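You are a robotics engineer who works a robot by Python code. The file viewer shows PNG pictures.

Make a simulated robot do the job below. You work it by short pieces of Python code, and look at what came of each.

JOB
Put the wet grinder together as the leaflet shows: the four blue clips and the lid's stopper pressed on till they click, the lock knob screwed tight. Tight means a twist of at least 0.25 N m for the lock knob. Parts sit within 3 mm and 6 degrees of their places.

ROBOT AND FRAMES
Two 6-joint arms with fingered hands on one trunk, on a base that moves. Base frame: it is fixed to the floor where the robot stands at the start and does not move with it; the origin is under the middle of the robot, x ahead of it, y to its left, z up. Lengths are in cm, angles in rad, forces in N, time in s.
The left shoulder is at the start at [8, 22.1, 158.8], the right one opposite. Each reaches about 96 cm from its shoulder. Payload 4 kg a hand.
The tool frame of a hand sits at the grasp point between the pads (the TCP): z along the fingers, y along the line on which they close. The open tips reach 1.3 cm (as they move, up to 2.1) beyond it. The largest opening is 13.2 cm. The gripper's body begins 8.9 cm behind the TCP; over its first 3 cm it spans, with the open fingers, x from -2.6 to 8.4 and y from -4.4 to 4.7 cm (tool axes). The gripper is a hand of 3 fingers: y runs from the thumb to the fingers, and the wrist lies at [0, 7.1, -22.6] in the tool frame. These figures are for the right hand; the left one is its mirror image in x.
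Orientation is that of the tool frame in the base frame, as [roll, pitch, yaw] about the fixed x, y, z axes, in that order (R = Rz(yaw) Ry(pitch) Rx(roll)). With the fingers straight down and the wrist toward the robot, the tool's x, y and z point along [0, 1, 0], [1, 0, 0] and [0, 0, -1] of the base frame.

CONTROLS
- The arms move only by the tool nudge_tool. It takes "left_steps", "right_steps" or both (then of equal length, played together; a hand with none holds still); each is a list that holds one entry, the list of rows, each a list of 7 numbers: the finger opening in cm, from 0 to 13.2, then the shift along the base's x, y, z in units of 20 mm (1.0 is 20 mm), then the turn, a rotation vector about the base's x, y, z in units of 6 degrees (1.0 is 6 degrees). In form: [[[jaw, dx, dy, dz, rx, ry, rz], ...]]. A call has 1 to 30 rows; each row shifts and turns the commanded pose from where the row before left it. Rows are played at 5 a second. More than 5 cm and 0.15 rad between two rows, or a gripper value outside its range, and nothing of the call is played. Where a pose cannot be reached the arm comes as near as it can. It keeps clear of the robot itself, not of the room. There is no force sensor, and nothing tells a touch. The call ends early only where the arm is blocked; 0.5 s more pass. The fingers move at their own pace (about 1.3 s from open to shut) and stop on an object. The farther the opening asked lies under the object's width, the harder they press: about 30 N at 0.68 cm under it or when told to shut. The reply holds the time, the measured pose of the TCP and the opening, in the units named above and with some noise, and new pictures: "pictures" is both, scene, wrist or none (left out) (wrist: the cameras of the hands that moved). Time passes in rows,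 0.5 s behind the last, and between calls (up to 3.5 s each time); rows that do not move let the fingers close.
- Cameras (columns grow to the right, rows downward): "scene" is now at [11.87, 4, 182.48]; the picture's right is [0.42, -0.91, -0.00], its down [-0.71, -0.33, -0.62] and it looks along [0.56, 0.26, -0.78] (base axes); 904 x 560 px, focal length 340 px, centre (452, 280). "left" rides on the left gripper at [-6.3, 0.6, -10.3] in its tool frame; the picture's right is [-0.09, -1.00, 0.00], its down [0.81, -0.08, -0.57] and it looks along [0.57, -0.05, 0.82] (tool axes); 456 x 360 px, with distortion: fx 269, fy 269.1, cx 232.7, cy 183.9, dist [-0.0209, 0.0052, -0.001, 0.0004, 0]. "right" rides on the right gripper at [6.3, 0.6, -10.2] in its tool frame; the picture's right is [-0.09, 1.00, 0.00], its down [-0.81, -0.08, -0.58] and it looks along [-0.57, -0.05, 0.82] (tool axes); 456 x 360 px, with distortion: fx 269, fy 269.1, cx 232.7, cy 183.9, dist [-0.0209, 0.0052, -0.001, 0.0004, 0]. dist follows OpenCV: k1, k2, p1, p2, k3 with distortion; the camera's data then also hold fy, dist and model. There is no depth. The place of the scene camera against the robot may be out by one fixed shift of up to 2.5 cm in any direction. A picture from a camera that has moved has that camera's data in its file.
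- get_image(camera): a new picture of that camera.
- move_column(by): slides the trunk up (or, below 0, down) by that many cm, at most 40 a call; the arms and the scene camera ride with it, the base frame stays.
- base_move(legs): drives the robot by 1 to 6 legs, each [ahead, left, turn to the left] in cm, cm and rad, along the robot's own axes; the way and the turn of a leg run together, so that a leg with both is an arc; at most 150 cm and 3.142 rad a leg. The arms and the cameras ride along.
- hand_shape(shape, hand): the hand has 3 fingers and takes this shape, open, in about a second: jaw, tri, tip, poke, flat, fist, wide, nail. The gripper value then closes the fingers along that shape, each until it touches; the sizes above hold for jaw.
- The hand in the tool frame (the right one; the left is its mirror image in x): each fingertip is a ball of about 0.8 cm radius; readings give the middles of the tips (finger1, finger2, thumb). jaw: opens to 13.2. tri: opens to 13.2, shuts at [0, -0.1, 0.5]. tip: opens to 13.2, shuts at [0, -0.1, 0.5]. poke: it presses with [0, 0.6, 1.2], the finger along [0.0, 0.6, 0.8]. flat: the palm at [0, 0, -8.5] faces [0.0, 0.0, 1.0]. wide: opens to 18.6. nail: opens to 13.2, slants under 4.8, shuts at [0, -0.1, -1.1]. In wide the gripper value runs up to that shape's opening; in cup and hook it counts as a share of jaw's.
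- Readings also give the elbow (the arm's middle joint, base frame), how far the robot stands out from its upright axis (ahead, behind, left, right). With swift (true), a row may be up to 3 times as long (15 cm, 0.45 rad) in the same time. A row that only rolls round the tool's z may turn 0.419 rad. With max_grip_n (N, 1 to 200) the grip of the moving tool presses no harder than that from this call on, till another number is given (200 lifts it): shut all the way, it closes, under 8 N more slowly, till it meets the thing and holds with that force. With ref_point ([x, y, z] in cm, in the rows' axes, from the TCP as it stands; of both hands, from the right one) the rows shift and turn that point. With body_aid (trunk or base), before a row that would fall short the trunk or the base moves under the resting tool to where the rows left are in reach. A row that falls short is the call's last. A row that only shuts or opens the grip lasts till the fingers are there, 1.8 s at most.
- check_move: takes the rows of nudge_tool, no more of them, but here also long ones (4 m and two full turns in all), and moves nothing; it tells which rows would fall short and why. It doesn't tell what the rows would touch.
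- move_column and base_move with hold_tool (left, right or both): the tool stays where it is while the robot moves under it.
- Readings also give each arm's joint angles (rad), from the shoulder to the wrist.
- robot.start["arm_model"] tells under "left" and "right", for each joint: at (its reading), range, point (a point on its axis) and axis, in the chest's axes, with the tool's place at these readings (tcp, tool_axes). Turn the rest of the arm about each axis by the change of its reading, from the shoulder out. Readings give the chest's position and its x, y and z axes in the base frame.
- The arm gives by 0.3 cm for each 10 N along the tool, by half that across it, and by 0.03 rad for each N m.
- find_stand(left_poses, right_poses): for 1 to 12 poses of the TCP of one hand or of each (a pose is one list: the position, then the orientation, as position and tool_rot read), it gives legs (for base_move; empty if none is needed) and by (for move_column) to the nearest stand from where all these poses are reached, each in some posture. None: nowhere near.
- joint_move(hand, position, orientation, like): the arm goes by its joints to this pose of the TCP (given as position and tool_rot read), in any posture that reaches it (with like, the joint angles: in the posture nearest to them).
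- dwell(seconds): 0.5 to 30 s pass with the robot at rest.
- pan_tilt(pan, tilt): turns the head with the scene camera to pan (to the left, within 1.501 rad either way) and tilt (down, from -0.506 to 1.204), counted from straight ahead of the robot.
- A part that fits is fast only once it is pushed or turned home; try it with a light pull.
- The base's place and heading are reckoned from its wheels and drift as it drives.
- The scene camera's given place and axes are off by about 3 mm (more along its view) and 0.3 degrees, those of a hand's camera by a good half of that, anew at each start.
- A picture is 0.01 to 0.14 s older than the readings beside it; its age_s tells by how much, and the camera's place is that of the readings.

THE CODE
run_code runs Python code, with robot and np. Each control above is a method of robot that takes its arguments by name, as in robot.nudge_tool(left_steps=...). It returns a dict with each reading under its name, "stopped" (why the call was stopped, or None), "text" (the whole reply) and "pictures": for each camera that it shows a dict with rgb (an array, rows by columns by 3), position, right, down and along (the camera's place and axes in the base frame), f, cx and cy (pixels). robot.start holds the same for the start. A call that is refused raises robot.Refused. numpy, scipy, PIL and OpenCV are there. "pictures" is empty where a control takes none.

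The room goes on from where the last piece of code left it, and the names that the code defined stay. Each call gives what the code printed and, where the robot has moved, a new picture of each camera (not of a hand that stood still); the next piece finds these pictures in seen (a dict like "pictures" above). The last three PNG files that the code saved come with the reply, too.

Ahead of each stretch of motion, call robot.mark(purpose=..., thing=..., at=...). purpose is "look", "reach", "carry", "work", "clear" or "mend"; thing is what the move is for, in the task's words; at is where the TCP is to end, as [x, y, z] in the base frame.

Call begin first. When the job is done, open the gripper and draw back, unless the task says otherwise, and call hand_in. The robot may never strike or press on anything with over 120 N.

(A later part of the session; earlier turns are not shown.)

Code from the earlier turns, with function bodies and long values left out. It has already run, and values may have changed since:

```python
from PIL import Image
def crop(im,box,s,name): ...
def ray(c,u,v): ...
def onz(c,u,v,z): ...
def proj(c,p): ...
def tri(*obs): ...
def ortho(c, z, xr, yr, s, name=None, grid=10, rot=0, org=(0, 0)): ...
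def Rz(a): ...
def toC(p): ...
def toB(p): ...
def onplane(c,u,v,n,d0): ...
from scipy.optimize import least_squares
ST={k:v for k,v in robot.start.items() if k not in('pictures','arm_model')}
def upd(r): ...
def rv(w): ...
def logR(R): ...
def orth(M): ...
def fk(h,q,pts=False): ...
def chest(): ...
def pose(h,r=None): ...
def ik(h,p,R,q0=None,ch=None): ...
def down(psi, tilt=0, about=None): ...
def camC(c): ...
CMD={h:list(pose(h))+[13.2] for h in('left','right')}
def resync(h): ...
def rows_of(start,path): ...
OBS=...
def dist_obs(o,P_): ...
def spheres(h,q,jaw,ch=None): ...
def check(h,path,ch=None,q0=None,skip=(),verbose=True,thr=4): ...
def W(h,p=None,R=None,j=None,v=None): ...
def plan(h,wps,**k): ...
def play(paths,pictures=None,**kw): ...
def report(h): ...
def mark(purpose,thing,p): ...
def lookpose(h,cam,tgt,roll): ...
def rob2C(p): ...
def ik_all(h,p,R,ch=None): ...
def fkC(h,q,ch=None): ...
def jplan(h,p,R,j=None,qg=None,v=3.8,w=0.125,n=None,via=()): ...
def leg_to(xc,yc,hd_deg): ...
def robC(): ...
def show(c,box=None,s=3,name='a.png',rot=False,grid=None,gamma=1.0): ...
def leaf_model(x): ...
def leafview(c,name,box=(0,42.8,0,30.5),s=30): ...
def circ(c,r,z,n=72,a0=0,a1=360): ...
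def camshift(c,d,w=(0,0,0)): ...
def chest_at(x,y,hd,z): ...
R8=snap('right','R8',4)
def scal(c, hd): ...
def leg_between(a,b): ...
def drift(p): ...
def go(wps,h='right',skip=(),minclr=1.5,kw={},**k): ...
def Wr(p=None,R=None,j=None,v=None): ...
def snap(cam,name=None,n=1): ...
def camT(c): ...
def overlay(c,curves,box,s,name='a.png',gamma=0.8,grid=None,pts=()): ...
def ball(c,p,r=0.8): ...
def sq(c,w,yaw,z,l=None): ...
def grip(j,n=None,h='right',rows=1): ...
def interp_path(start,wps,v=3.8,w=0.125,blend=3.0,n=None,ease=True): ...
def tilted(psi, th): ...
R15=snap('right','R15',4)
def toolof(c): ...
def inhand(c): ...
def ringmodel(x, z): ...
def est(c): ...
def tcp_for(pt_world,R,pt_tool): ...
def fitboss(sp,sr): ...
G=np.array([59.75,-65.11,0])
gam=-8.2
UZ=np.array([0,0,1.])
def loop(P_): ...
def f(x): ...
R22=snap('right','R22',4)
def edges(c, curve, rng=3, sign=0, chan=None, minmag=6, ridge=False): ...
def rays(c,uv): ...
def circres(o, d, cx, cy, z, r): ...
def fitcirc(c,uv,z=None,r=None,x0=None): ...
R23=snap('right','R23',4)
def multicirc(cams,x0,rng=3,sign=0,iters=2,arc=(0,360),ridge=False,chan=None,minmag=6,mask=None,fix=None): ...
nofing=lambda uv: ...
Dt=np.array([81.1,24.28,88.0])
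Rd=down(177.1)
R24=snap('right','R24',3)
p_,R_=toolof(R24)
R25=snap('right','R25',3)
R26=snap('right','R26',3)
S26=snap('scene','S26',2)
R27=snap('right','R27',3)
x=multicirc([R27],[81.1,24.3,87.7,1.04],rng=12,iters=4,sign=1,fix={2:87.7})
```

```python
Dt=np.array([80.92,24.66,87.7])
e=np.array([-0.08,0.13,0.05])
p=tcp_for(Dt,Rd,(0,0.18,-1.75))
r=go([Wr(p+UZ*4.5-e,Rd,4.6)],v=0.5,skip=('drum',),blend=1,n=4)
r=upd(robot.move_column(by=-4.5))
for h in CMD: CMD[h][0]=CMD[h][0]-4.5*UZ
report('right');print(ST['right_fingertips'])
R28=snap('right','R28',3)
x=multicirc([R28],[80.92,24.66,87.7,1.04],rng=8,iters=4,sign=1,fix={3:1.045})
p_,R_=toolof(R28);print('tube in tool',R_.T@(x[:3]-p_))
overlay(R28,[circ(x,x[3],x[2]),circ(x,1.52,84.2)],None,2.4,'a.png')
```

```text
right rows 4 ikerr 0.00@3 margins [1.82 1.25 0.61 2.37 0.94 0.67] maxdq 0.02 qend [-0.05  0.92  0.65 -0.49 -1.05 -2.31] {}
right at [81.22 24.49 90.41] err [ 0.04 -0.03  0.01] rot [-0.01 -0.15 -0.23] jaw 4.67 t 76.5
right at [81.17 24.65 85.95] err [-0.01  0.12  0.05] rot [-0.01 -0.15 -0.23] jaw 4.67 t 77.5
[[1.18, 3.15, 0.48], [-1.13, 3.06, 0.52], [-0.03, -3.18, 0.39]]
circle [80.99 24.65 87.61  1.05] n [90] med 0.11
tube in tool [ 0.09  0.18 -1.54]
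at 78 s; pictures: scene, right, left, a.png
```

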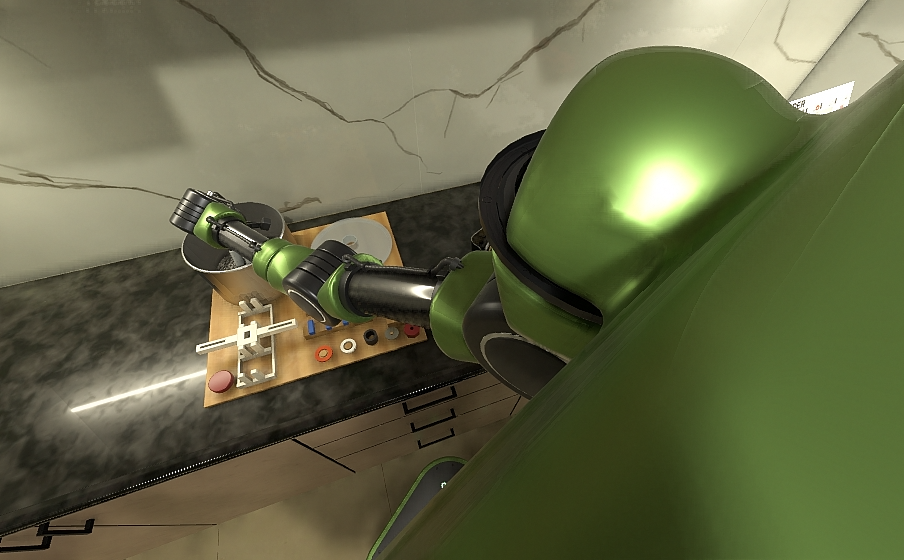

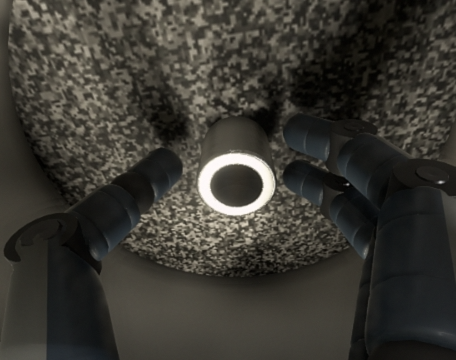

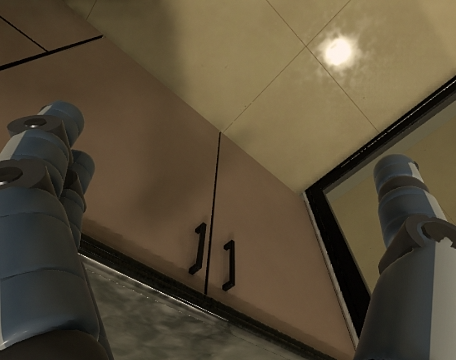

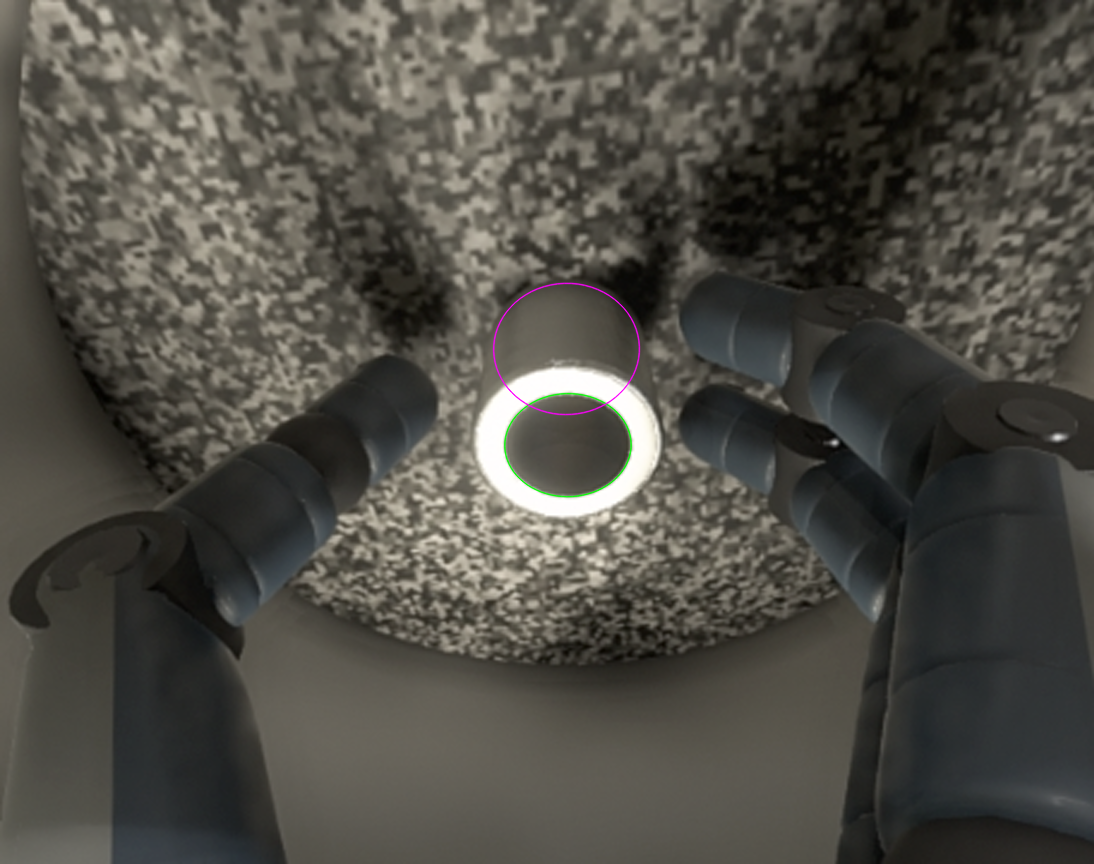

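```python
def tube_in_hand(c,x0=(0.05,0.18,-1.55)):
    # work in a frame with z up: flip the tool frame about x
    F=np.diag([1.,-1,-1]);d=inhand(c)
    for k in('position','right','down','along'): d[k]=F@d[k]
    x=multicirc([d],np.r_[F@np.array(x0),1.045],rng=9,iters=4,sign=1,fix={3:1.045});return F@x[:3]
r=grip(0,200,rows=4)
R29=snap('right','R29',2);print(tube_in_hand(R29));report('right')
r=go([Wr(CMD['right'][0]+UZ*1.0)],v=0.3,skip=('drum',),blend=1)
print(ST['right_gripper_width'],ST['right_fingertips'])
R30=snap('right','R30',2);print(tube_in_hand(R30),toolof(R30)[0]-CMD['right'][0])
Image.fromarray(np.hstack([show(R29,(80,60,400,300),2.4,None,gamma=0.7),show(R30,(80,60,400,300),2.4,None,gamma=0.7)])).save('a.png')
```

```text
grip 2.58 [[1.17, 1.7, 0.48], [-1.27, 2.04, 0.39], [0.02, -2.02, 0.24]] None t 80.2
circle [ 0.02 -0.15  1.67  1.04] n [90] med 0.11
[ 0.02  0.15 -1.67]
right at [81.08 24.58 85.96] err [-0.1   0.06  0.06] rot [-0.05  0.09 -0.34] jaw 2.58 t 80.2
right rows 5 ikerr 0.00@1 margins [1.82 1.25 0.62 2.37 0.92 0.67] maxdq 0.01 qend [-0.05  0.91  0.69 -0.49 -1.08 -2.33] {'counter': (3.8, 'tip', 0)}
right at [81.11 24.56 86.27] err [-0.07  0.04 -0.63] rot [-0.17 -0.03 -0.06] jaw 2.51 t 81.7
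2.51 [[1.21, 1.59, 0.5], [-1.15, 2.09, 0.58], [0.02, -2.02, 0.24]]
circle [-0.14 -0.16  1.35  1.05] n [90] med 0.10
[-0.14  0.16 -1.35] [ 0.01  0.33 -0.58]
at 82 s; pictures: scene, right, a.png
```

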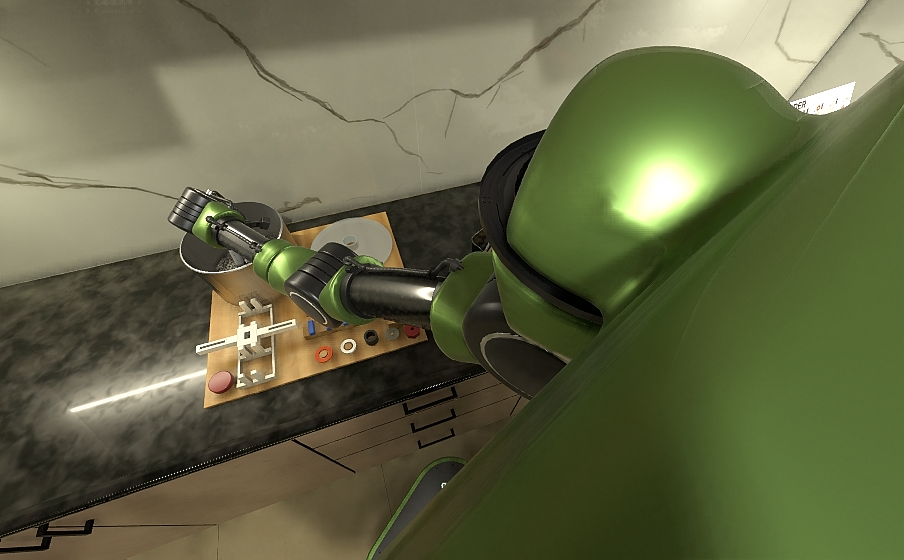

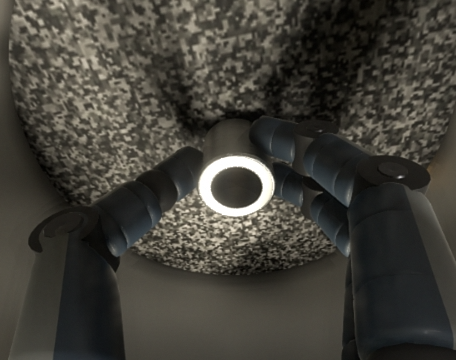

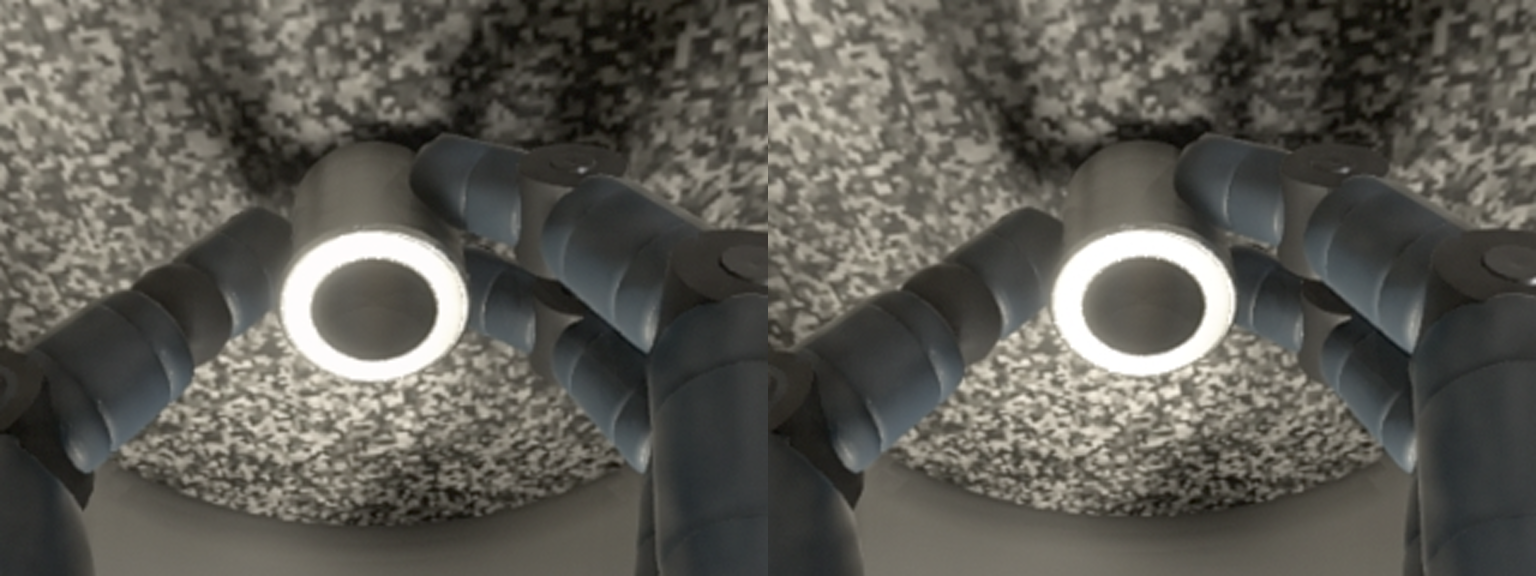

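```python
r=go([Wr(CMD['right'][0]-UZ*0.6)],v=0.3,skip=('drum',),blend=1)
print(ST['right_gripper_width'],ST['right_fingertips'])
r=grip(0,90,rows=4)
R31=snap('right','R31',2);print(tube_in_hand(R31))
print(r['text'][-400:])
```

```text
right rows 3 ikerr 0.00@2 margins [1.82 1.27 0.67 2.37 0.91 0.67] maxdq 0.01 qend [-0.05  0.9   0.7  -0.49 -1.08 -2.33] {}
right at [81.1  24.61 86.11] err [-0.08  0.09 -0.19] rot [-0.06 -0.15 -0.11] jaw 2.47 t 82.7
2.47 [[1.21, 1.59, 0.5], [-1.15, 2.09, 0.58], [0.02, -2.02, 0.24]]
grip 2.47 [[1.21, 1.59, 0.5], [-1.15, 2.09, 0.58], [0.02, -2.02, 0.24]] None t 83.6
circle [-0.11 -0.15  1.42  1.05] n [90] med 0.10
[-0.11  0.15 -1.42]
49, -1.084, -2.325]
right_elbow: [26.32, 37.95, 111.28]
right joints allow a turn about the tool's z of: [0.349, -0.524]
trunk travel left (down, up): [-57.5, 26.5]
robot x, y, heading: [2.32, 1.23, 1.478]
stands out: [85.6, 29.0, 50.0, 30.4]
chest position: [2.37, 1.48, 132.22]
chest axes: [[0.0992, 0.9951, -0.0041], [-0.9951, 0.0992, 0.0004], [0.0008, 0.004, 1.0]]
head pan, tilt: [-0.979, 0.951]
at 84 s; pictures: scene
```

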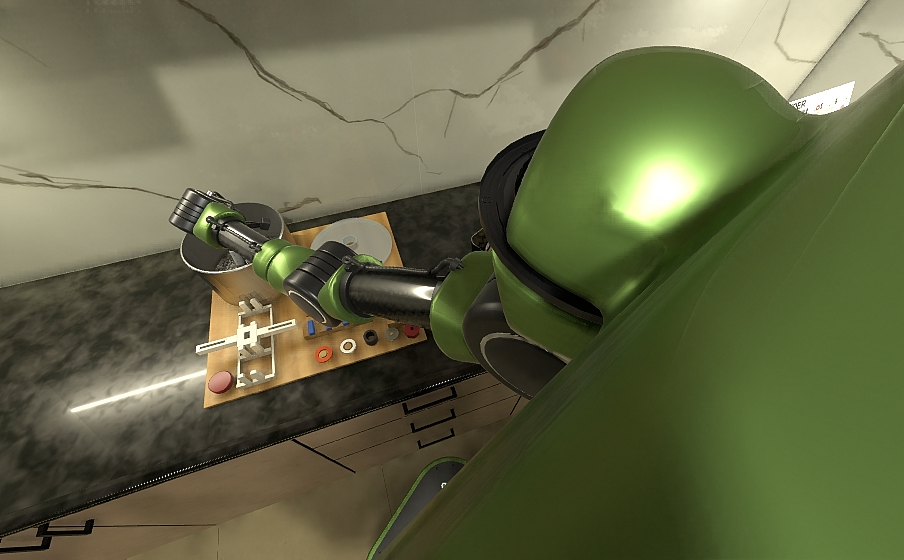

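```python
r=grip(4.6,200)
def column(by):
    z0=ST['chest position'][2];r=upd(robot.move_column(by=by))
    for h in CMD: CMD[h][0]=CMD[h][0]+by*UZ
    print('column',r['stopped'],ST['chest position'][2]-z0,ST['trunk travel left (down, up)']);return r
r=column(16)
report('right');report('left')
R32=snap('right','R32',3)
x=multicirc([R32],[80.92,24.66,87.65,1.04],rng=6,iters=4,sign=1,fix={2:87.65});Dt=x[:3].copy()
def rimpose(h,c,az,tilt=30,rad=10.8):
    # hand pinching the wall; az = azimuth (deg) of the robot-ward normal of the grip line reversed (the way the robot faces)
    sgn=1 if h=='left' else -1;psi=az+90*sgn;a=np.radians(psi);y=np.array([np.cos(a),np.sin(a),0])
    R=rv(-np.radians(tilt)*Rz(np.radians(az))[:,1])@down(psi)
    return np.array(c,float)+rad*y-R@np.array([0,0,0.45]),R   # c: drum axis at the height of the tips' middles
def test2(c,az,ch,tilt=30,skip=()):
    for h in('left','right'):
        p,R=rimpose(h,c,az,tilt);qs=[q for q in ik_all(h,p,R,ch) if q[5]<0]
        if not qs: print(h,'none');continue
        check(h,[(p,R,2.0)],ch,qs[0],skip=skip,thr=6)
print('pick');test2((81,24.6,94.25),0,chest_at(5,24.6,0,141),skip=('drum',))
print('carry');test2((60,24.6+14,117.5),0,chest_at(5,24.6,0,158.7),skip=('drum',))
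ch=chest_at(2,-26.5,-35,158.7)
print('beside');test2((57,-47,117.5),-38,ch)
print('hover');test2((59.75,-65.1,113.6),-43,ch)
print('down');test2((59.75,-65.1,100.3),-43,ch)
print('down col');test2((59.75,-65.1,100.3),-43,chest_at(2,-26.5,-35,145.4))
```

```text
grip 4.54 [[1.13, 3.14, 0.51], [-1.22, 3.07, 0.51], [0.06, -3.2, 0.43]] None t 85.4
column None 16.049999999999983 [-73.5, 10.5]
right at [ 81.02  24.47 102.23] err [-0.16 -0.05 -0.07] rot [-0.06 -0.15 -0.11] jaw 4.54 t 87.8
left at [ 10.01  54.38 109.44] err [-0.06  0.08 -0.2 ] rot [-0.05 -0.03  0.  ] jaw 13.2 t 87.8
circle [81.02 25.02 87.65  1.05] n [90] med 0.01
pick
left rows 1 ikerr 0.00@0 margins [1.79 1.62 1.2  2.17 0.73 1.58] maxdq 0.00 qend [-0.07  0.54  1.23  0.69 -1.28  1.42] {}
right rows 1 ikerr 0.00@0 margins [1.79 1.62 1.2  2.17 0.72 1.58] maxdq 0.00 qend [-0.07  0.54  1.23  0.69 -1.28  1.42] {}
carry
left rows 1 ikerr 0.00@0 margins [1.6  1.22 0.48 2.03 0.23 1.55] maxdq 0.00 qend [ 0.27  0.07  2.09  0.83 -1.77  1.45] {}
right rows 1 ikerr 0.00@0 margins [1.39 1.3  0.57 2.45 0.61 1.06] maxdq 0.00 qend [-0.47  0.14  1.99  0.42 -1.39  1.94] {}
beside
left rows 1 ikerr 0.00@0 margins [1.59 1.29 0.57 2.01 0.2  1.6 ] maxdq 0.00 qend [ 0.28  0.14  1.99  0.85 -1.8   1.4 ] {}
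right rows 1 ikerr 0.00@0 margins [1.37 1.33 0.62 2.49 0.65 1.01] maxdq 0.00 qend [-0.49  0.18  1.95  0.37 -1.36  1.99] {}
hover
left rows 1 ikerr 0.00@0 margins [1.84 1.58 1.1  2.11 0.52 1.64] maxdq 0.00 qend [-0.02  0.43  1.46  0.75 -1.49  1.36] {'cabR': (1.0, 'wrist', 0)}
right rows 1 ikerr 0.00@0 margins [1.71 1.46 0.93 2.31 0.7  1.3 ] maxdq 0.00 qend [-0.16  0.31  1.64  0.55 -1.3   1.71] {}
down
left rows 1 ikerr 0.00@0 margins [1.84 1.57 1.05 2.05 0.79 1.92] maxdq 0.00 qend [-0.02  0.42  1.09  0.82 -1.22  1.08] {'cup': (2.5, 'fing', 0), 'shaft': (5.9, 'fing', 0)}
right rows 1 ikerr 0.00@0 margins [1.71 1.43 1.26 2.22 1.02 1.53] maxdq 0.00 qend [-0.16  0.28  1.29  0.65 -0.99  1.47] {'motor': (1.3, 'tip', 0), 'shaft': (5.9, 'fing', 0)}
down col
left rows 1 ikerr 0.00@0 margins [1.84 1.58 1.1  2.11 0.52 1.64] maxdq 0.00 qend [-0.02  0.43  1.46  0.75 -1.49  1.36] {'cup': (2.5, 'fing', 0), 'shaft': (5.9, 'fing', 0)}
right rows 1 ikerr 0.00@0 margins [1.71 1.46 0.93 2.31 0.7  1.3 ] maxdq 0.00 qend [-0.16  0.31  1.64  0.55 -1.3   1.71] {'motor': (1.3, 'tip', 0), 'shaft': (5.9, 'fing', 0)}
at 88 s; pictures: scene, right, left
```

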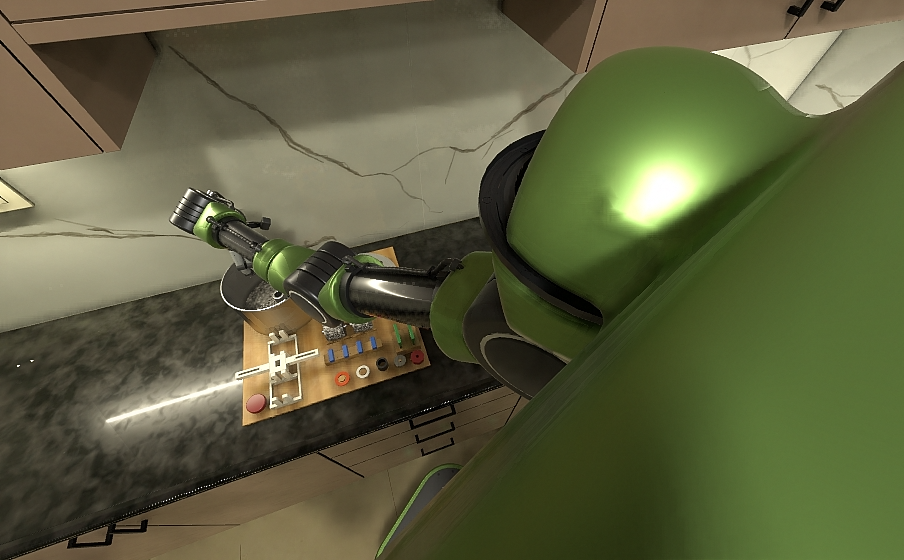

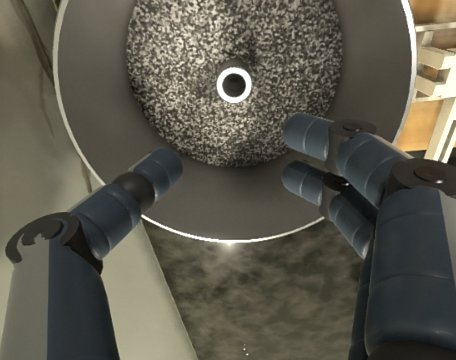

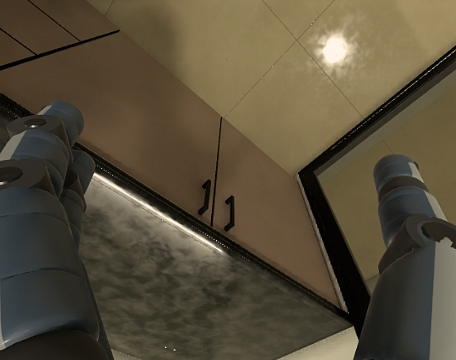

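```python
OBS['drum']=('cyl',Dt[:2],11,82,96.5)
hd=robC()[2];cpre=rob2C((62,0,106))
TG={h:rimpose(h,cpre,hd,36) for h in('left','right')}
QG={h:[q for q in ik_all(h,*TG[h]) if q[5]<0][0] for h in TG};print(QG)
n=max(len(jplan(h,*TG[h],j=4.0,qg=QG[h],w=0.14,v=4.3)) for h in TG)
PP={h:jplan(h,*TG[h],j=4.0,qg=QG[h],n=n,w=0.14,v=4.3) for h in TG}
QQ={h:check(h,PP[h],thr=6)[0] for h in TG}
def mutual(QQ,PP,ch=None):
    best=(99,)
    for i in range(len(QQ['left'])):
        A=spheres('left',QQ['left'][i],PP['left'][i][2],ch);B=spheres('right',QQ['right'][i],PP['right'][i][2],ch)
        for a in A:
            for b in B:
                d=np.linalg.norm(a[1]-b[1])-a[2]-b[2]
                if d<best[0]: best=(round(d,1),a[0],b[0],i)
    return best
print(mutual(QQ,PP),n)
print(np.array([np.r_[a[0],b[0]] for a,b in zip(PP['left'],PP['right'])])[::3])
```

```text
{'left': array([-0.1 ,  0.14,  0.  ,  1.92,  0.65, -1.41,  1.56]), 'right': array([-0.11,  0.15,  0.  ,  1.91,  0.64, -1.41,  1.56])}
left rows 34 ikerr 0.00@0 margins [1.48 1.19 0.26 2.17 0.07 0.68] maxdq 0.14 qend [-0.1   0.14  1.92  0.65 -1.41  1.56] {}
right rows 34 ikerr 0.00@33 margins [1.76 1.25 0.62 2.22 0.6  0.71] maxdq 0.14 qend [-0.11  0.15  1.91  0.64 -1.41  1.56] {'drum': (4.0, 'tip', 3)}
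(np.float64(8.8), 'fing', 'fing', 33) 34
[[ 10.59  54.44 109.58  81.04  24.84 102.25]
 [ 16.17  55.65 109.25  79.62  28.27 102.06]
 [ 23.71  56.73 109.75  78.3   32.22 102.88]
 [ 30.13  57.13 111.13  77.55  35.04 104.66]
 [ 35.15  57.11 112.69  77.19  36.43 106.83]
 [ 38.83  56.79 113.79  76.92  36.34 108.77]
 [ 41.44  56.12 114.    76.33  35.01 109.97]
 [ 43.32  54.85 113.18  74.97  32.86 110.16]
 [ 44.74  52.71 111.48  72.44  30.4  109.4 ]
 [ 45.88  49.46 109.31  68.4   28.05 108.08]
 [ 46.78  45.16 107.21  62.71  26.05 106.81]
 [ 47.12  42.95 106.36  59.38  25.17 106.36]]
at 88 s; pictures: none, as the robot has not moved
```

```python
PP={h:jplan(h,*TG[h],j=4.0,qg=QG[h],n=30,w=0.14,v=4.3) for h in TG}
for h in PP:
    rw=np.array(rows_of(CMD[h],PP[h]));print(np.linalg.norm(rw[:,1:4],axis=1).max()*2,np.linalg.norm(rw[:,4:],axis=1).max()*np.radians(6))
if max(np.linalg.norm(np.array(rows_of(CMD[h],PP[h]))[:,4:],axis=1).max()*np.radians(6) for h in PP)>0.149:
    PP={h:jplan(h,*TG[h],j=4.0,qg=QG[h],n=34,w=0.14,v=4.3) for h in TG}
mark('reach','drum (by the rim, both hands)',(81,14.2,94.5))
r=play(PP)
print(ST['left_joint angles'],ST['right_joint angles'])
def drive(pts):
    a=robC();legs=[];a0=a.copy()
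    for b in pts: legs.append(leg_between(a,np.array(b,float)));a=np.array(b,float)
    r=upd(robot.base_move(legs=legs));a1=robC();print('drive',r['stopped'],a1)
    for h in CMD:
        Rr=Rz(np.radians(a1[2]-a0[2]));CMD[h][0]=Rr@(CMD[h][0]-[a0[0],a0[1],0])+[a1[0],a1[1],0];CMD[h][1]=Rr@CMD[h][1];report(h)
    return r
assert not r['stopped']
r=drive([(4.5,25,0)])
r=upd(robot.pan_tilt(pan=0,tilt=0.95))
L33=snap('left','L33',3);R33=snap('right','R33',3);S33=snap('scene','S33',3)
```

```text
3.0307210467740764 0.13812565760126752
2.419483176527968 0.157436988355982
left at [ 47.04  42.93 106.21] err [-0.09 -0.02 -0.15] rot [0.07 0.28 0.25] jaw 3.96 t 96.0
right at [ 59.38  25.06 106.59] err [-0.   -0.1   0.23] rot [0.17 0.21 0.19] jaw 4.09 t 96.0
[-0.099, 0.133, 0.0, 1.939, 0.635, -1.415, 1.566] [-0.106, 0.14, 0.0, 1.937, 0.651, -1.422, 1.559]
drive None [ 4.01 24.13  0.72]
left at [ 66.4   36.12 106.35] err [ 0.79  0.41 -0.01] rot [0.21 0.19 0.59] jaw 3.96 t 98.6
right at [ 66.54  14.46 106.6 ] err [0.66 0.35 0.24] rot [0.35 0.08 0.54] jaw 4.09 t 98.6
at 100 s; pictures: scene, right, left
```

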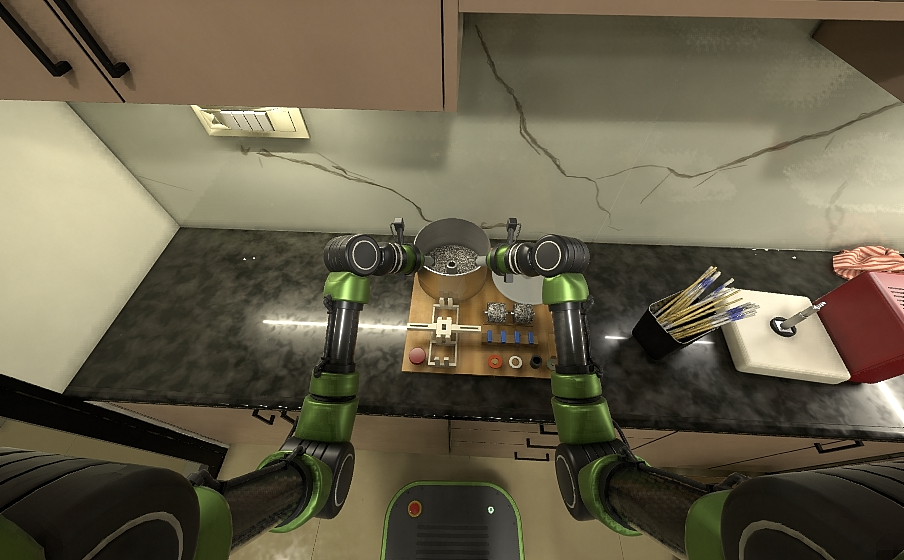

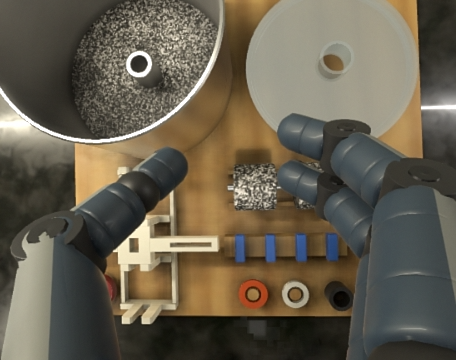

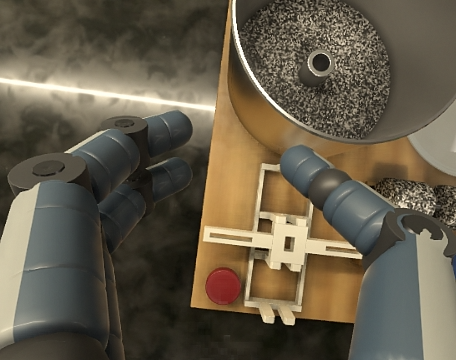

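```python
for h in CMD: resync(h)
print(tri((R33,139,64),(L33,320.5,63.5)))
c0=tri((R33,139,64),(L33,320.5,63.5))[0]
tb=multicirc([R33,L33],np.r_[c0,1.045],rng=3,iters=3,sign=1)
for c in (R33,L33): multicirc([c],tb,rng=3,sign=1,fix={2:87.65})
rm=multicirc([R33,L33],[tb[0],tb[1],96.45,10.7],rng=7,iters=4,sign=1,ridge=True,minmag=3)
for c in (R33,L33): multicirc([c],rm,rng=4,sign=1,ridge=True,minmag=3,fix={3:rm[3]})
o1=overlay(L33,[circ(rm,rm[3],rm[2])],(215,0,456,170),3.2,None);o2=overlay(R33,[circ(rm,rm[3],rm[2])],(0,0,241,170),3.2,None)
Image.fromarray(np.hstack([o1,o2])).save('a.png')
```

```text
(array([80.9 , 26.19, 87.42]), [0.1, 0.1])
circle [80.97 26.24 87.51  1.05] n [90, 90] med 0.37
circle [80.97 26.18 87.65  1.05] n [90] med 0.08
circle [80.83 26.28 87.65  1.04] n [90] med 0.08
circle [80.96 26.2  96.41 10.73] n [37, 36] med 0.47
circle [81.03 26.19 96.45 10.73] n [36] med 0.15
circle [80.84 26.21 96.6  10.73] n [31] med 0.14
at 100 s; pictures: a.png
```

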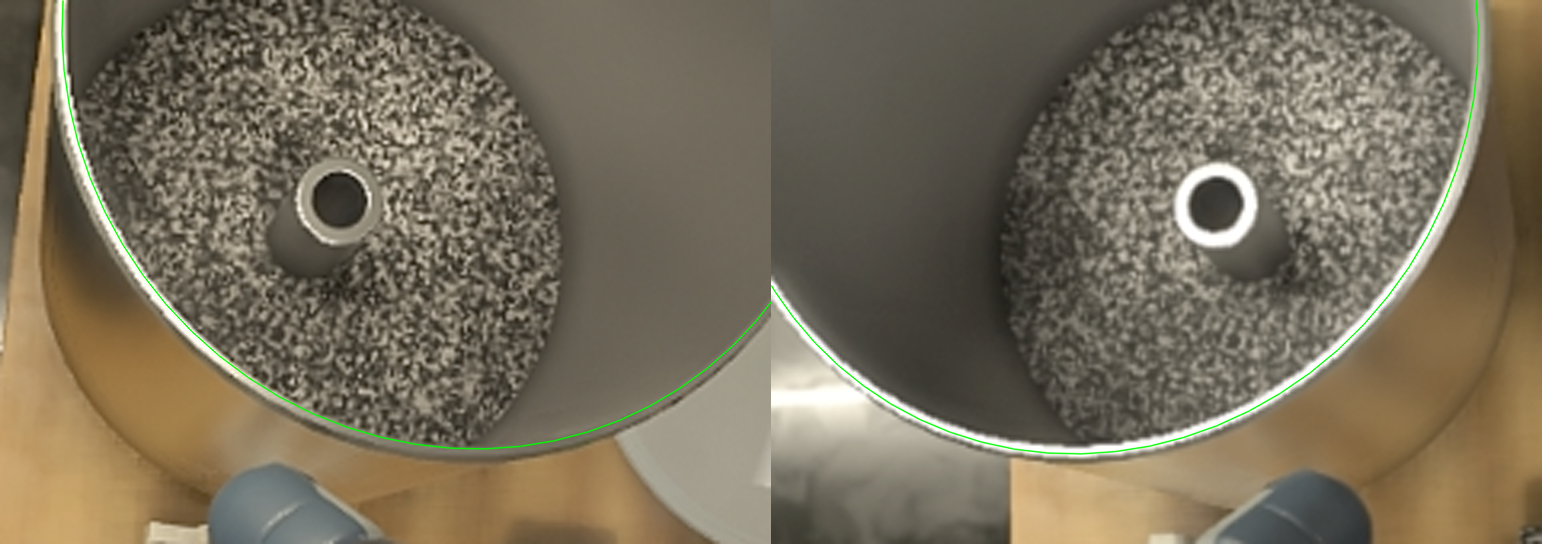

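```python
def go2(wps,skip=(),minclr=1.5,kw={},**k):
    n=k.pop('n',None) or max(len(plan(h,wps[h],**k)) for h in wps)
    PP={h:plan(h,wps[h],n=n,**k) for h in wps};QQ={}
    for h in wps:
        QQ[h],e,wst=check(h,PP[h],skip=skip);assert e<0.1,'ik';assert all(v[0]>minclr for v in wst.values()),'clearance'
    if len(wps)==2: m=mutual(QQ,PP);print('mutual',m);assert m[0]>2
    return play(PP,**kw)
Dc=np.array([80.95,26.21,0]);AZ=0.5
OBS['drum']=('cyl',Dc[:2],11,82,96.5)
wp={h:[W(h,*rimpose(h,Dc+UZ*101,AZ,36,10.68),4.0),W(h,*rimpose(h,Dc+UZ*94.15,AZ,36,10.68),4.0,2.0)] for h in CMD}
mark('reach','drum (by the rim, both hands)',wp['right'][1][0])
r=go2(wp,skip=('drum',),v=3.2)
L34=snap('left','L34',3);R34=snap('right','R34',3)
for c in (L34,R34):
    x=multicirc([c],[Dc[0],Dc[1],87.6,1.045],rng=6,iters=3,sign=1,fix={2:87.6})
print(L34['tp'],R34['tp'],(L34['tp']+L34['tR']@[0,0,0.45]+R34['tp']+R34['tR']@[0,0,0.45])/2)
Image.fromarray(np.hstack([show(L34,None,1.7,None),show(R34,None,1.7,None)])).save('a.png')
```

```text
left rows 11 ikerr 0.00@10 margins [1.78 1.31 0.67 2.07 0.6  1.45] maxdq 0.14 qend [-0.06  0.5   1.06  0.79 -1.05  1.16] {}
right rows 11 ikerr 0.00@10 margins [1.76 1.32 0.67 2.09 0.6  1.45] maxdq 0.14 qend [-0.1   0.5   1.05  0.77 -1.02  1.2 ] {}
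mutual (np.float64(8.6), 'fing', 'fing', 10)
left at [80.52 36.74 94.54] err [-0.07 -0.15  0.03] rot [ 0.21 -0.09  0.3 ] jaw 3.96 t 102.9
right at [80.75 15.44 94.52] err [-0.03 -0.09  0.01] rot [-0.26  0.02  0.2 ] jaw 4.09 t 102.9
circle [81.04 26.37 87.6   1.03] n [69] med 0.07
circle [81.18 26.07 87.6   1.05] n [78] med 0.08
[80.52 36.74 94.54] [80.75 15.44 94.52] [80.9  26.09 94.17]
at 103 s; pictures: scene, right, left, a.png
```

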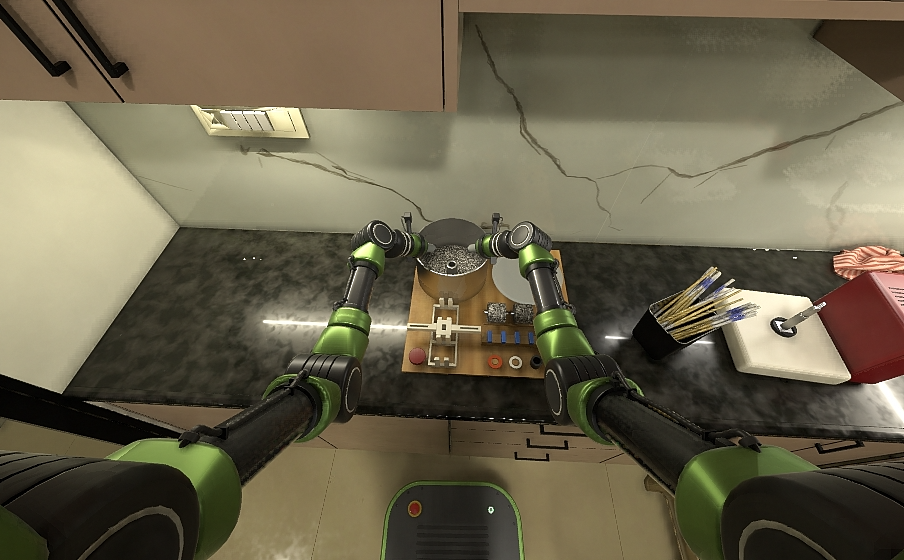

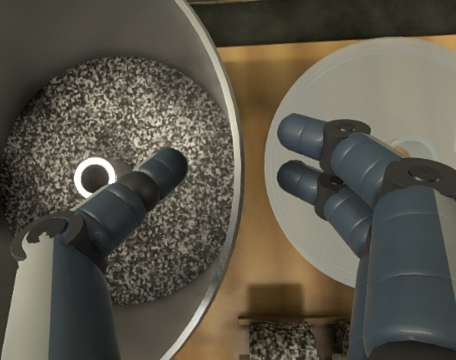

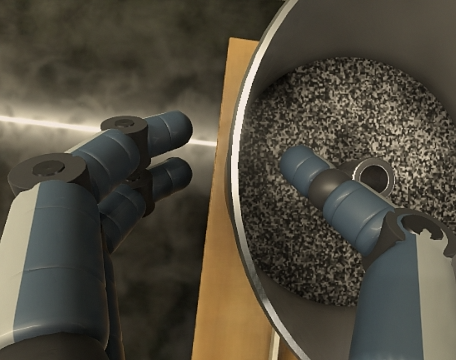

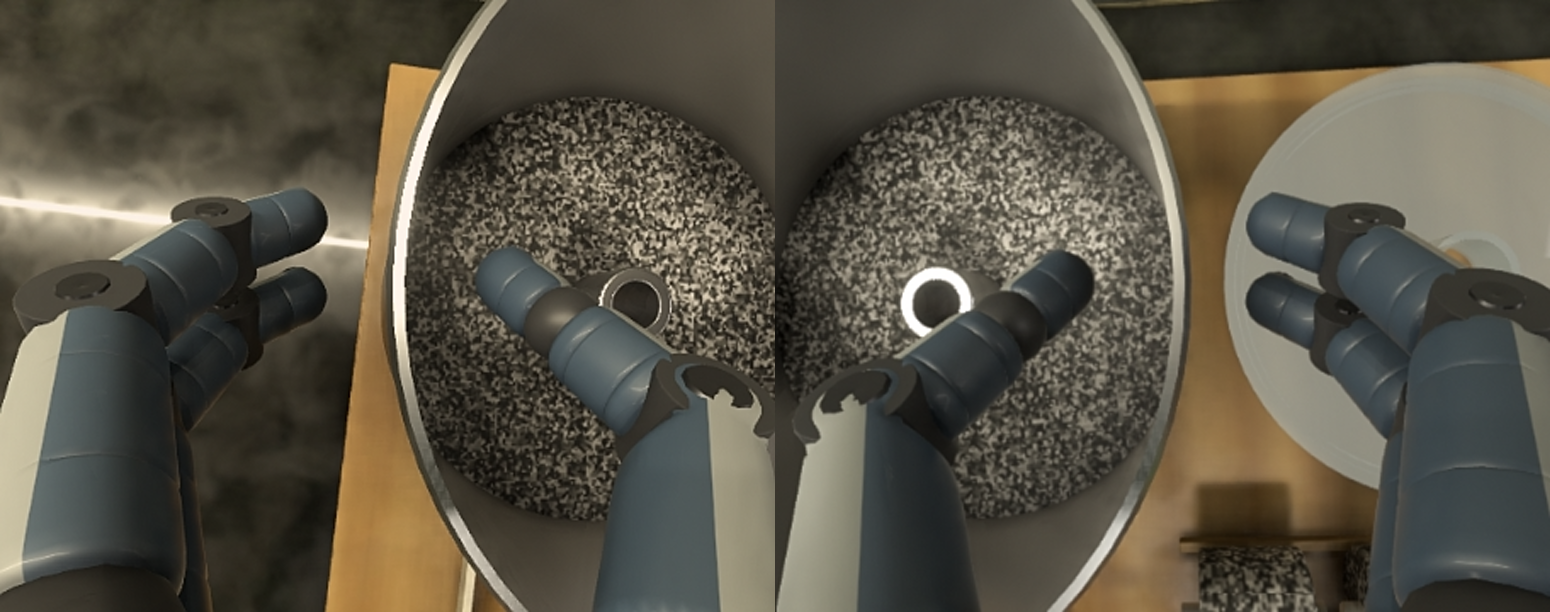

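```python
def grip2(j,n=None,rows=1):
    kw={'max_grip_n':n} if n else {}
    r=upd(robot.nudge_tool(left_steps=[[[j,0,0,0,0,0,0]]*rows],right_steps=[[[j,0,0,0,0,0,0]]*rows],**kw))
    for h in CMD: CMD[h][2]=j;print(h,ST[h+'_gripper_width'],ST[h+'_fingertips'])
    return r
def shift2(d,**k): return go2({h:[W(h,CMD[h][0]+np.array(d))] for h in CMD},**k)
r=grip2(0,200,rows=3)
L35=snap('left','L35',3);R35=snap('right','R35',3)
mark('carry','drum',(52.4,-73,100.7))
r=shift2(UZ*2.0,v=0.6,blend=1.5,skip=('drum',))
for h in CMD: print(h,ST[h+'_gripper_width'],ST[h+'_fingertips'])
L36=snap('left','L36',3);R36=snap('right','R36',3)
for c in (L35,R35,L36,R36):
    x=multicirc([c],[Dc[0],Dc[1],87.6+(c['tp'][2]-94.5),1.045],rng=6,iters=3,sign=1,fix={3:1.045})
Image.fromarray(np.vstack([np.hstack([show(L35,None,1.5,None),show(R35,None,1.5,None)]),np.hstack([show(L36,None,1.5,None),show(R36,None,1.5,None)])])).save('a.png')
```

```text
left 0.0 [[-1.19, 0.7, 0.45], [1.23, 0.7, 0.55], [0.11, -0.65, 0.18]]
right 0.14 [[1.28, 0.86, 0.49], [-1.24, 0.76, 0.53], [0.02, -0.51, 0.22]]
left rows 5 ikerr 0.00@0 margins [1.81 1.63 1.05 2.08 0.91 1.78] maxdq 0.02 qend [-0.06  0.48  1.14  0.77 -1.1   1.22] {}
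right rows 5 ikerr 0.00@2 margins [1.77 1.64 1.04 2.1  0.94 1.74] maxdq 0.02 qend [-0.1   0.48  1.14  0.74 -1.07  1.26] {}
mutual (np.float64(10.6), 'fing', 'fing', 4)
left at [80.51 37.04 96.05] err [-0.08  0.15 -0.46] rot [ 0.12  0.53 -0.  ] jaw 0.0 t 106.9
right at [80.56 15.45 96.09] err [-0.22 -0.08 -0.42] rot [-0.45  0.59  0.07] jaw 0.13 t 106.9
left 0.0 [[-1.19, 0.7, 0.45], [1.22, 0.74, 0.57], [0.0, -0.62, 0.37]]
right 0.13 [[1.28, 0.86, 0.49], [-1.24, 0.76, 0.53], [0.02, -0.51, 0.22]]
circle [81.07 26.33 87.52  1.05] n [90] med 0.09
circle [81.2  25.91 87.76  1.05] n [90] med 0.09
circle [80.95 26.32 89.01  1.05] n [90] med 0.09
circle [80.96 25.96 89.36  1.05] n [90] med 0.09
at 107 s; pictures: scene, right, left, a.png
```

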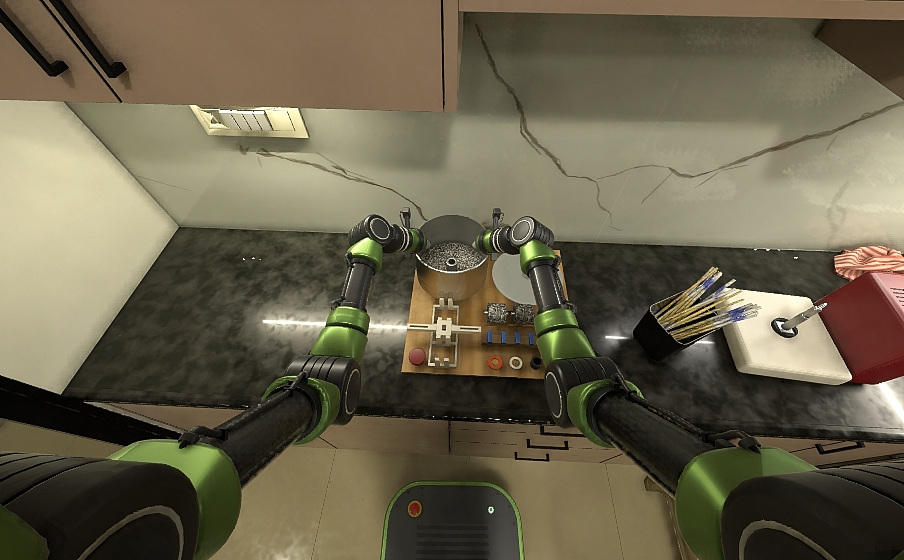

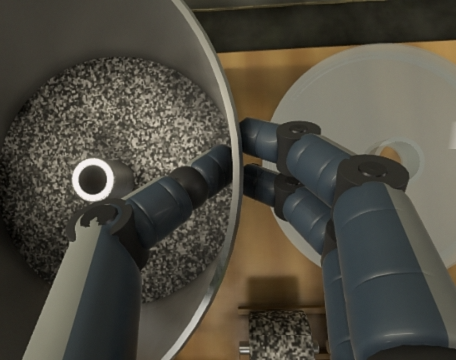

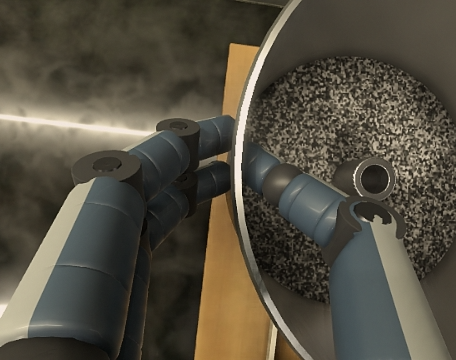

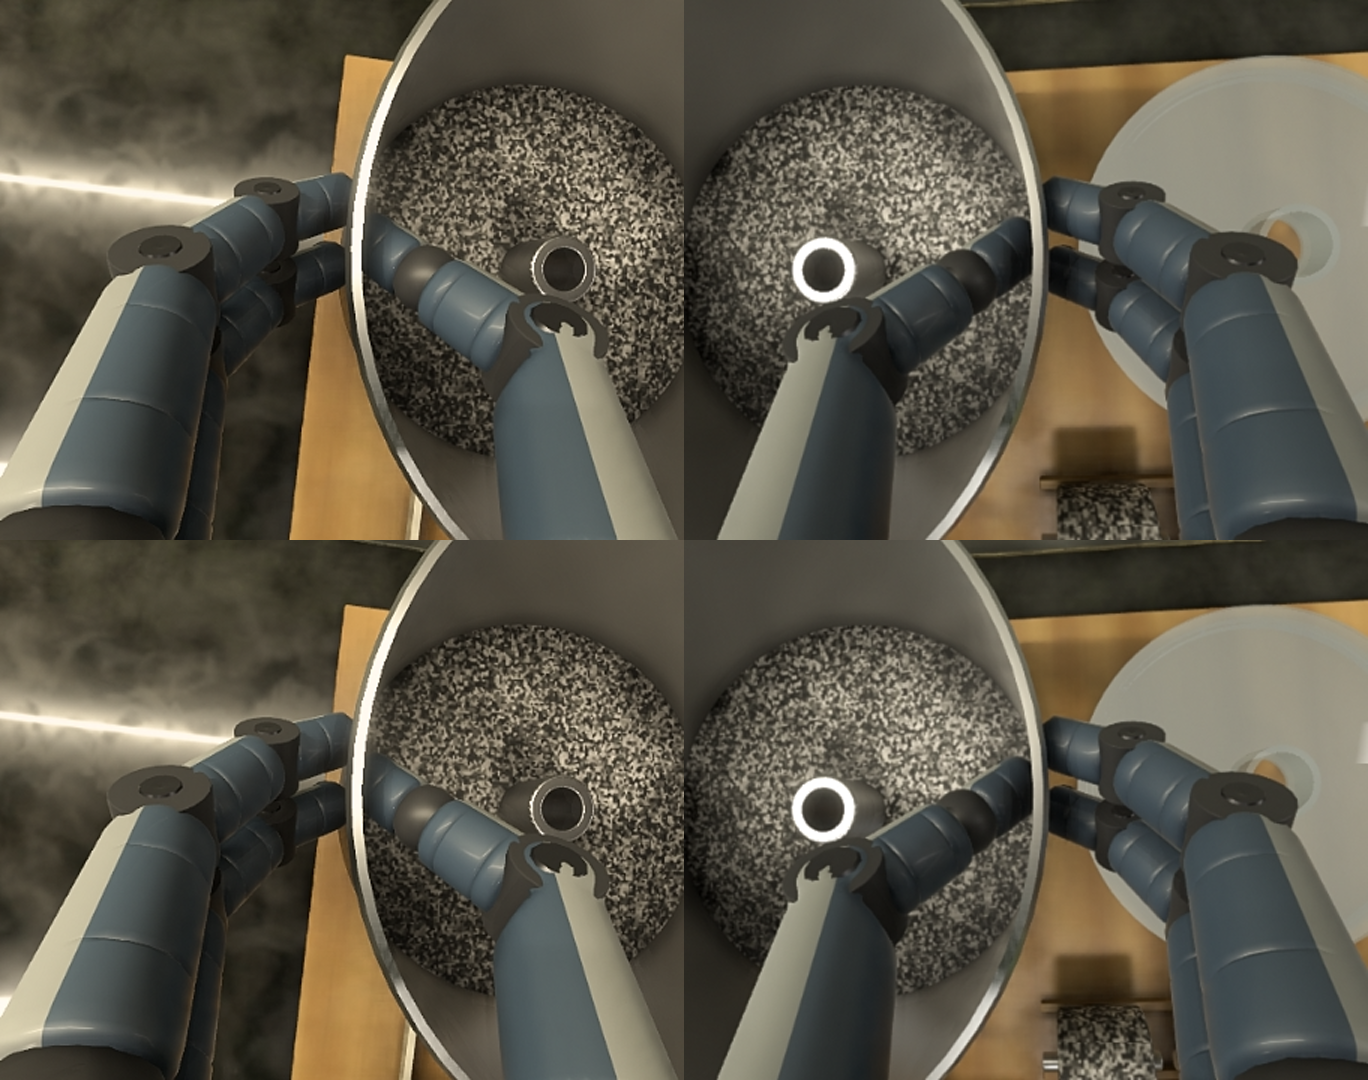

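```python
OBS.pop('drum')
def inhand_px(c,guess):
    return np.round(proj(c,multicirc([c],np.r_[guess,1.045],rng=6,iters=3,sign=1,fix={3:1.045})[:3]),1)
def drum_guess(): return (pose('left')[0]+pose('right')[0])/2+[0.3,0,-6.9]
print(proj(L36,(80.95,26.32,89.01)),proj(R36,(80.96,25.96,89.36)))
r=column(10.4)
cur=(CMD['left'][0]+CMD['right'][0])/2
tg=rob2C((60,11,117.9))
wp={h:[W(h,CMD[h][0]+np.array([-7,2,5])),W(h,CMD[h][0]+tg-cur)] for h in CMD}
r=go2(wp,v=2.6,blend=4)
for h in CMD: print(h,ST[h+'_gripper_width'],ST[h+'_fingertips'])
L37=snap('left','L37',2);R37=snap('right','R37',2)
print(inhand_px(L37,drum_guess()),inhand_px(R37,drum_guess()))
```

```text
[374.43 178.86] [ 92.27 179.37]
column None 10.480000000000018 [-83.9, 0.1]
left rows 13 ikerr 0.00@11 margins [1.69 1.25 0.54 2.07 0.4  1.6 ] maxdq 0.11 qend [ 0.18  0.09  2.02  0.8  -1.61  1.41] {'cabLL': (3.5, 'wrist', 7)}
right rows 13 ikerr 0.00@1 margins [1.48 1.31 0.61 2.13 0.7  1.21] maxdq 0.10 qend [-0.39  0.15  1.95  0.45 -1.31  1.79] {}
mutual (np.float64(10.6), 'fing', 'fing', 12)
left at [ 63.6   46.81 117.56] err [-0.17  0.24 -0.34] rot [0.21 0.48 0.18] jaw 0.0 t 112.0
right at [ 63.84  25.34 117.44] err [-0.12  0.13 -0.46] rot [-0.31  0.53 -0.17] jaw 0.13 t 112.0
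left 0.0 [[-1.18, 0.65, 0.47], [1.21, 0.59, 0.51], [-0.02, -0.64, 0.29]]
right 0.13 [[1.28, 0.86, 0.49], [-1.24, 0.76, 0.53], [0.02, -0.51, 0.22]]
circle [ 64.24  36.01 110.38   1.05] n [90] med 0.09
circle [ 64.14  36.14 110.54   1.04] n [90] med 0.09
[374.9 178.5] [ 92.1 180.5]
at 112 s; pictures: scene, right, left
```

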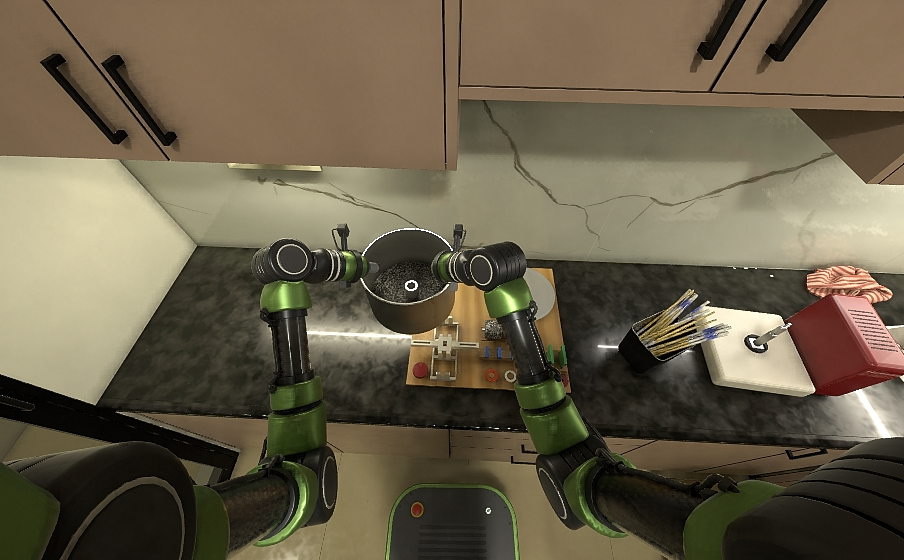

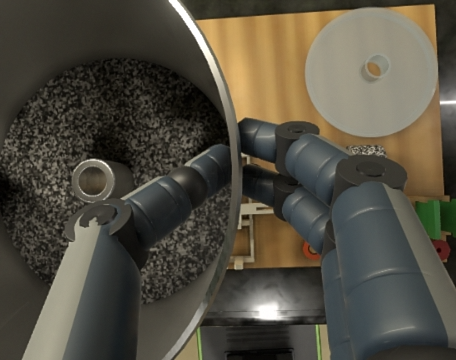

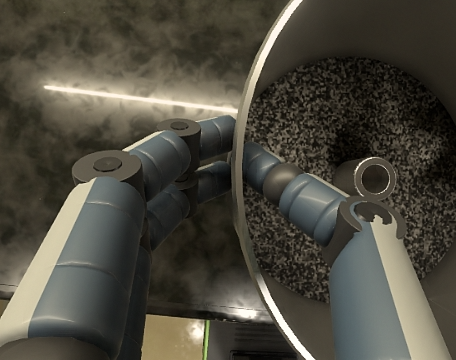

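```python
# register R8 to the work-stand frame by the shaft, then triangulate chopstick tips with R15
def f(x):
    c=dict(R8);Rr=Rz(x[2]);c['position']=Rr@(R8['position']-G)+G+[x[0],x[1],0]
    for k in('right','down','along'): c[k]=Rr@R8[k]
    f.c=c;t=sq(G,3.5,np.radians(gam),87.45)
    return np.r_[proj(c,G+UZ*99.86)-(72,146),proj(c,t[1])-(131.7,67),proj(c,t[2])-(131.7,94.5),proj(c,t[0])-(98,61),(x[2]+0.03)*100]
s=least_squares(f,[0,0,0]);f(s.x);print(s.x,s.fun);R8r=f.c
for a,b in [((283,129.5),(387.5,22.5)),((289,139),(403,31)),((295,149.5),(415,45)),((270,152),(372,63)),((281.5,169),(388,95)),((285,191),(400,127)),((297,195),(417,130))]:
    print(tri((R8r,*a),(R15,*b)))
```

```text
[-0.94 -1.3  -0.03] [ 0.15  0.65 -0.89 -0.18  0.56  0.4   0.17 -0.86  0.09]
(array([ 56.53, -47.86, 100.1 ]), [0.0, 0.0])
(array([ 56.71, -47.48, 101.02]), [0.01, 0.01])
(array([ 57.33, -46.94, 101.43]), [0.04, 0.04])
(array([ 57.9 , -48.76, 101.23]), [0.03, 0.03])
(array([ 60.53, -47.16, 100.33]), [0.0, 0.0])
(array([ 62.06, -46.67, 101.56]), [0.02, 0.02])
(array([ 62.83, -45.35, 101.25]), [0.01, 0.01])
at 112 s; pictures: none, as the robot has not moved
```

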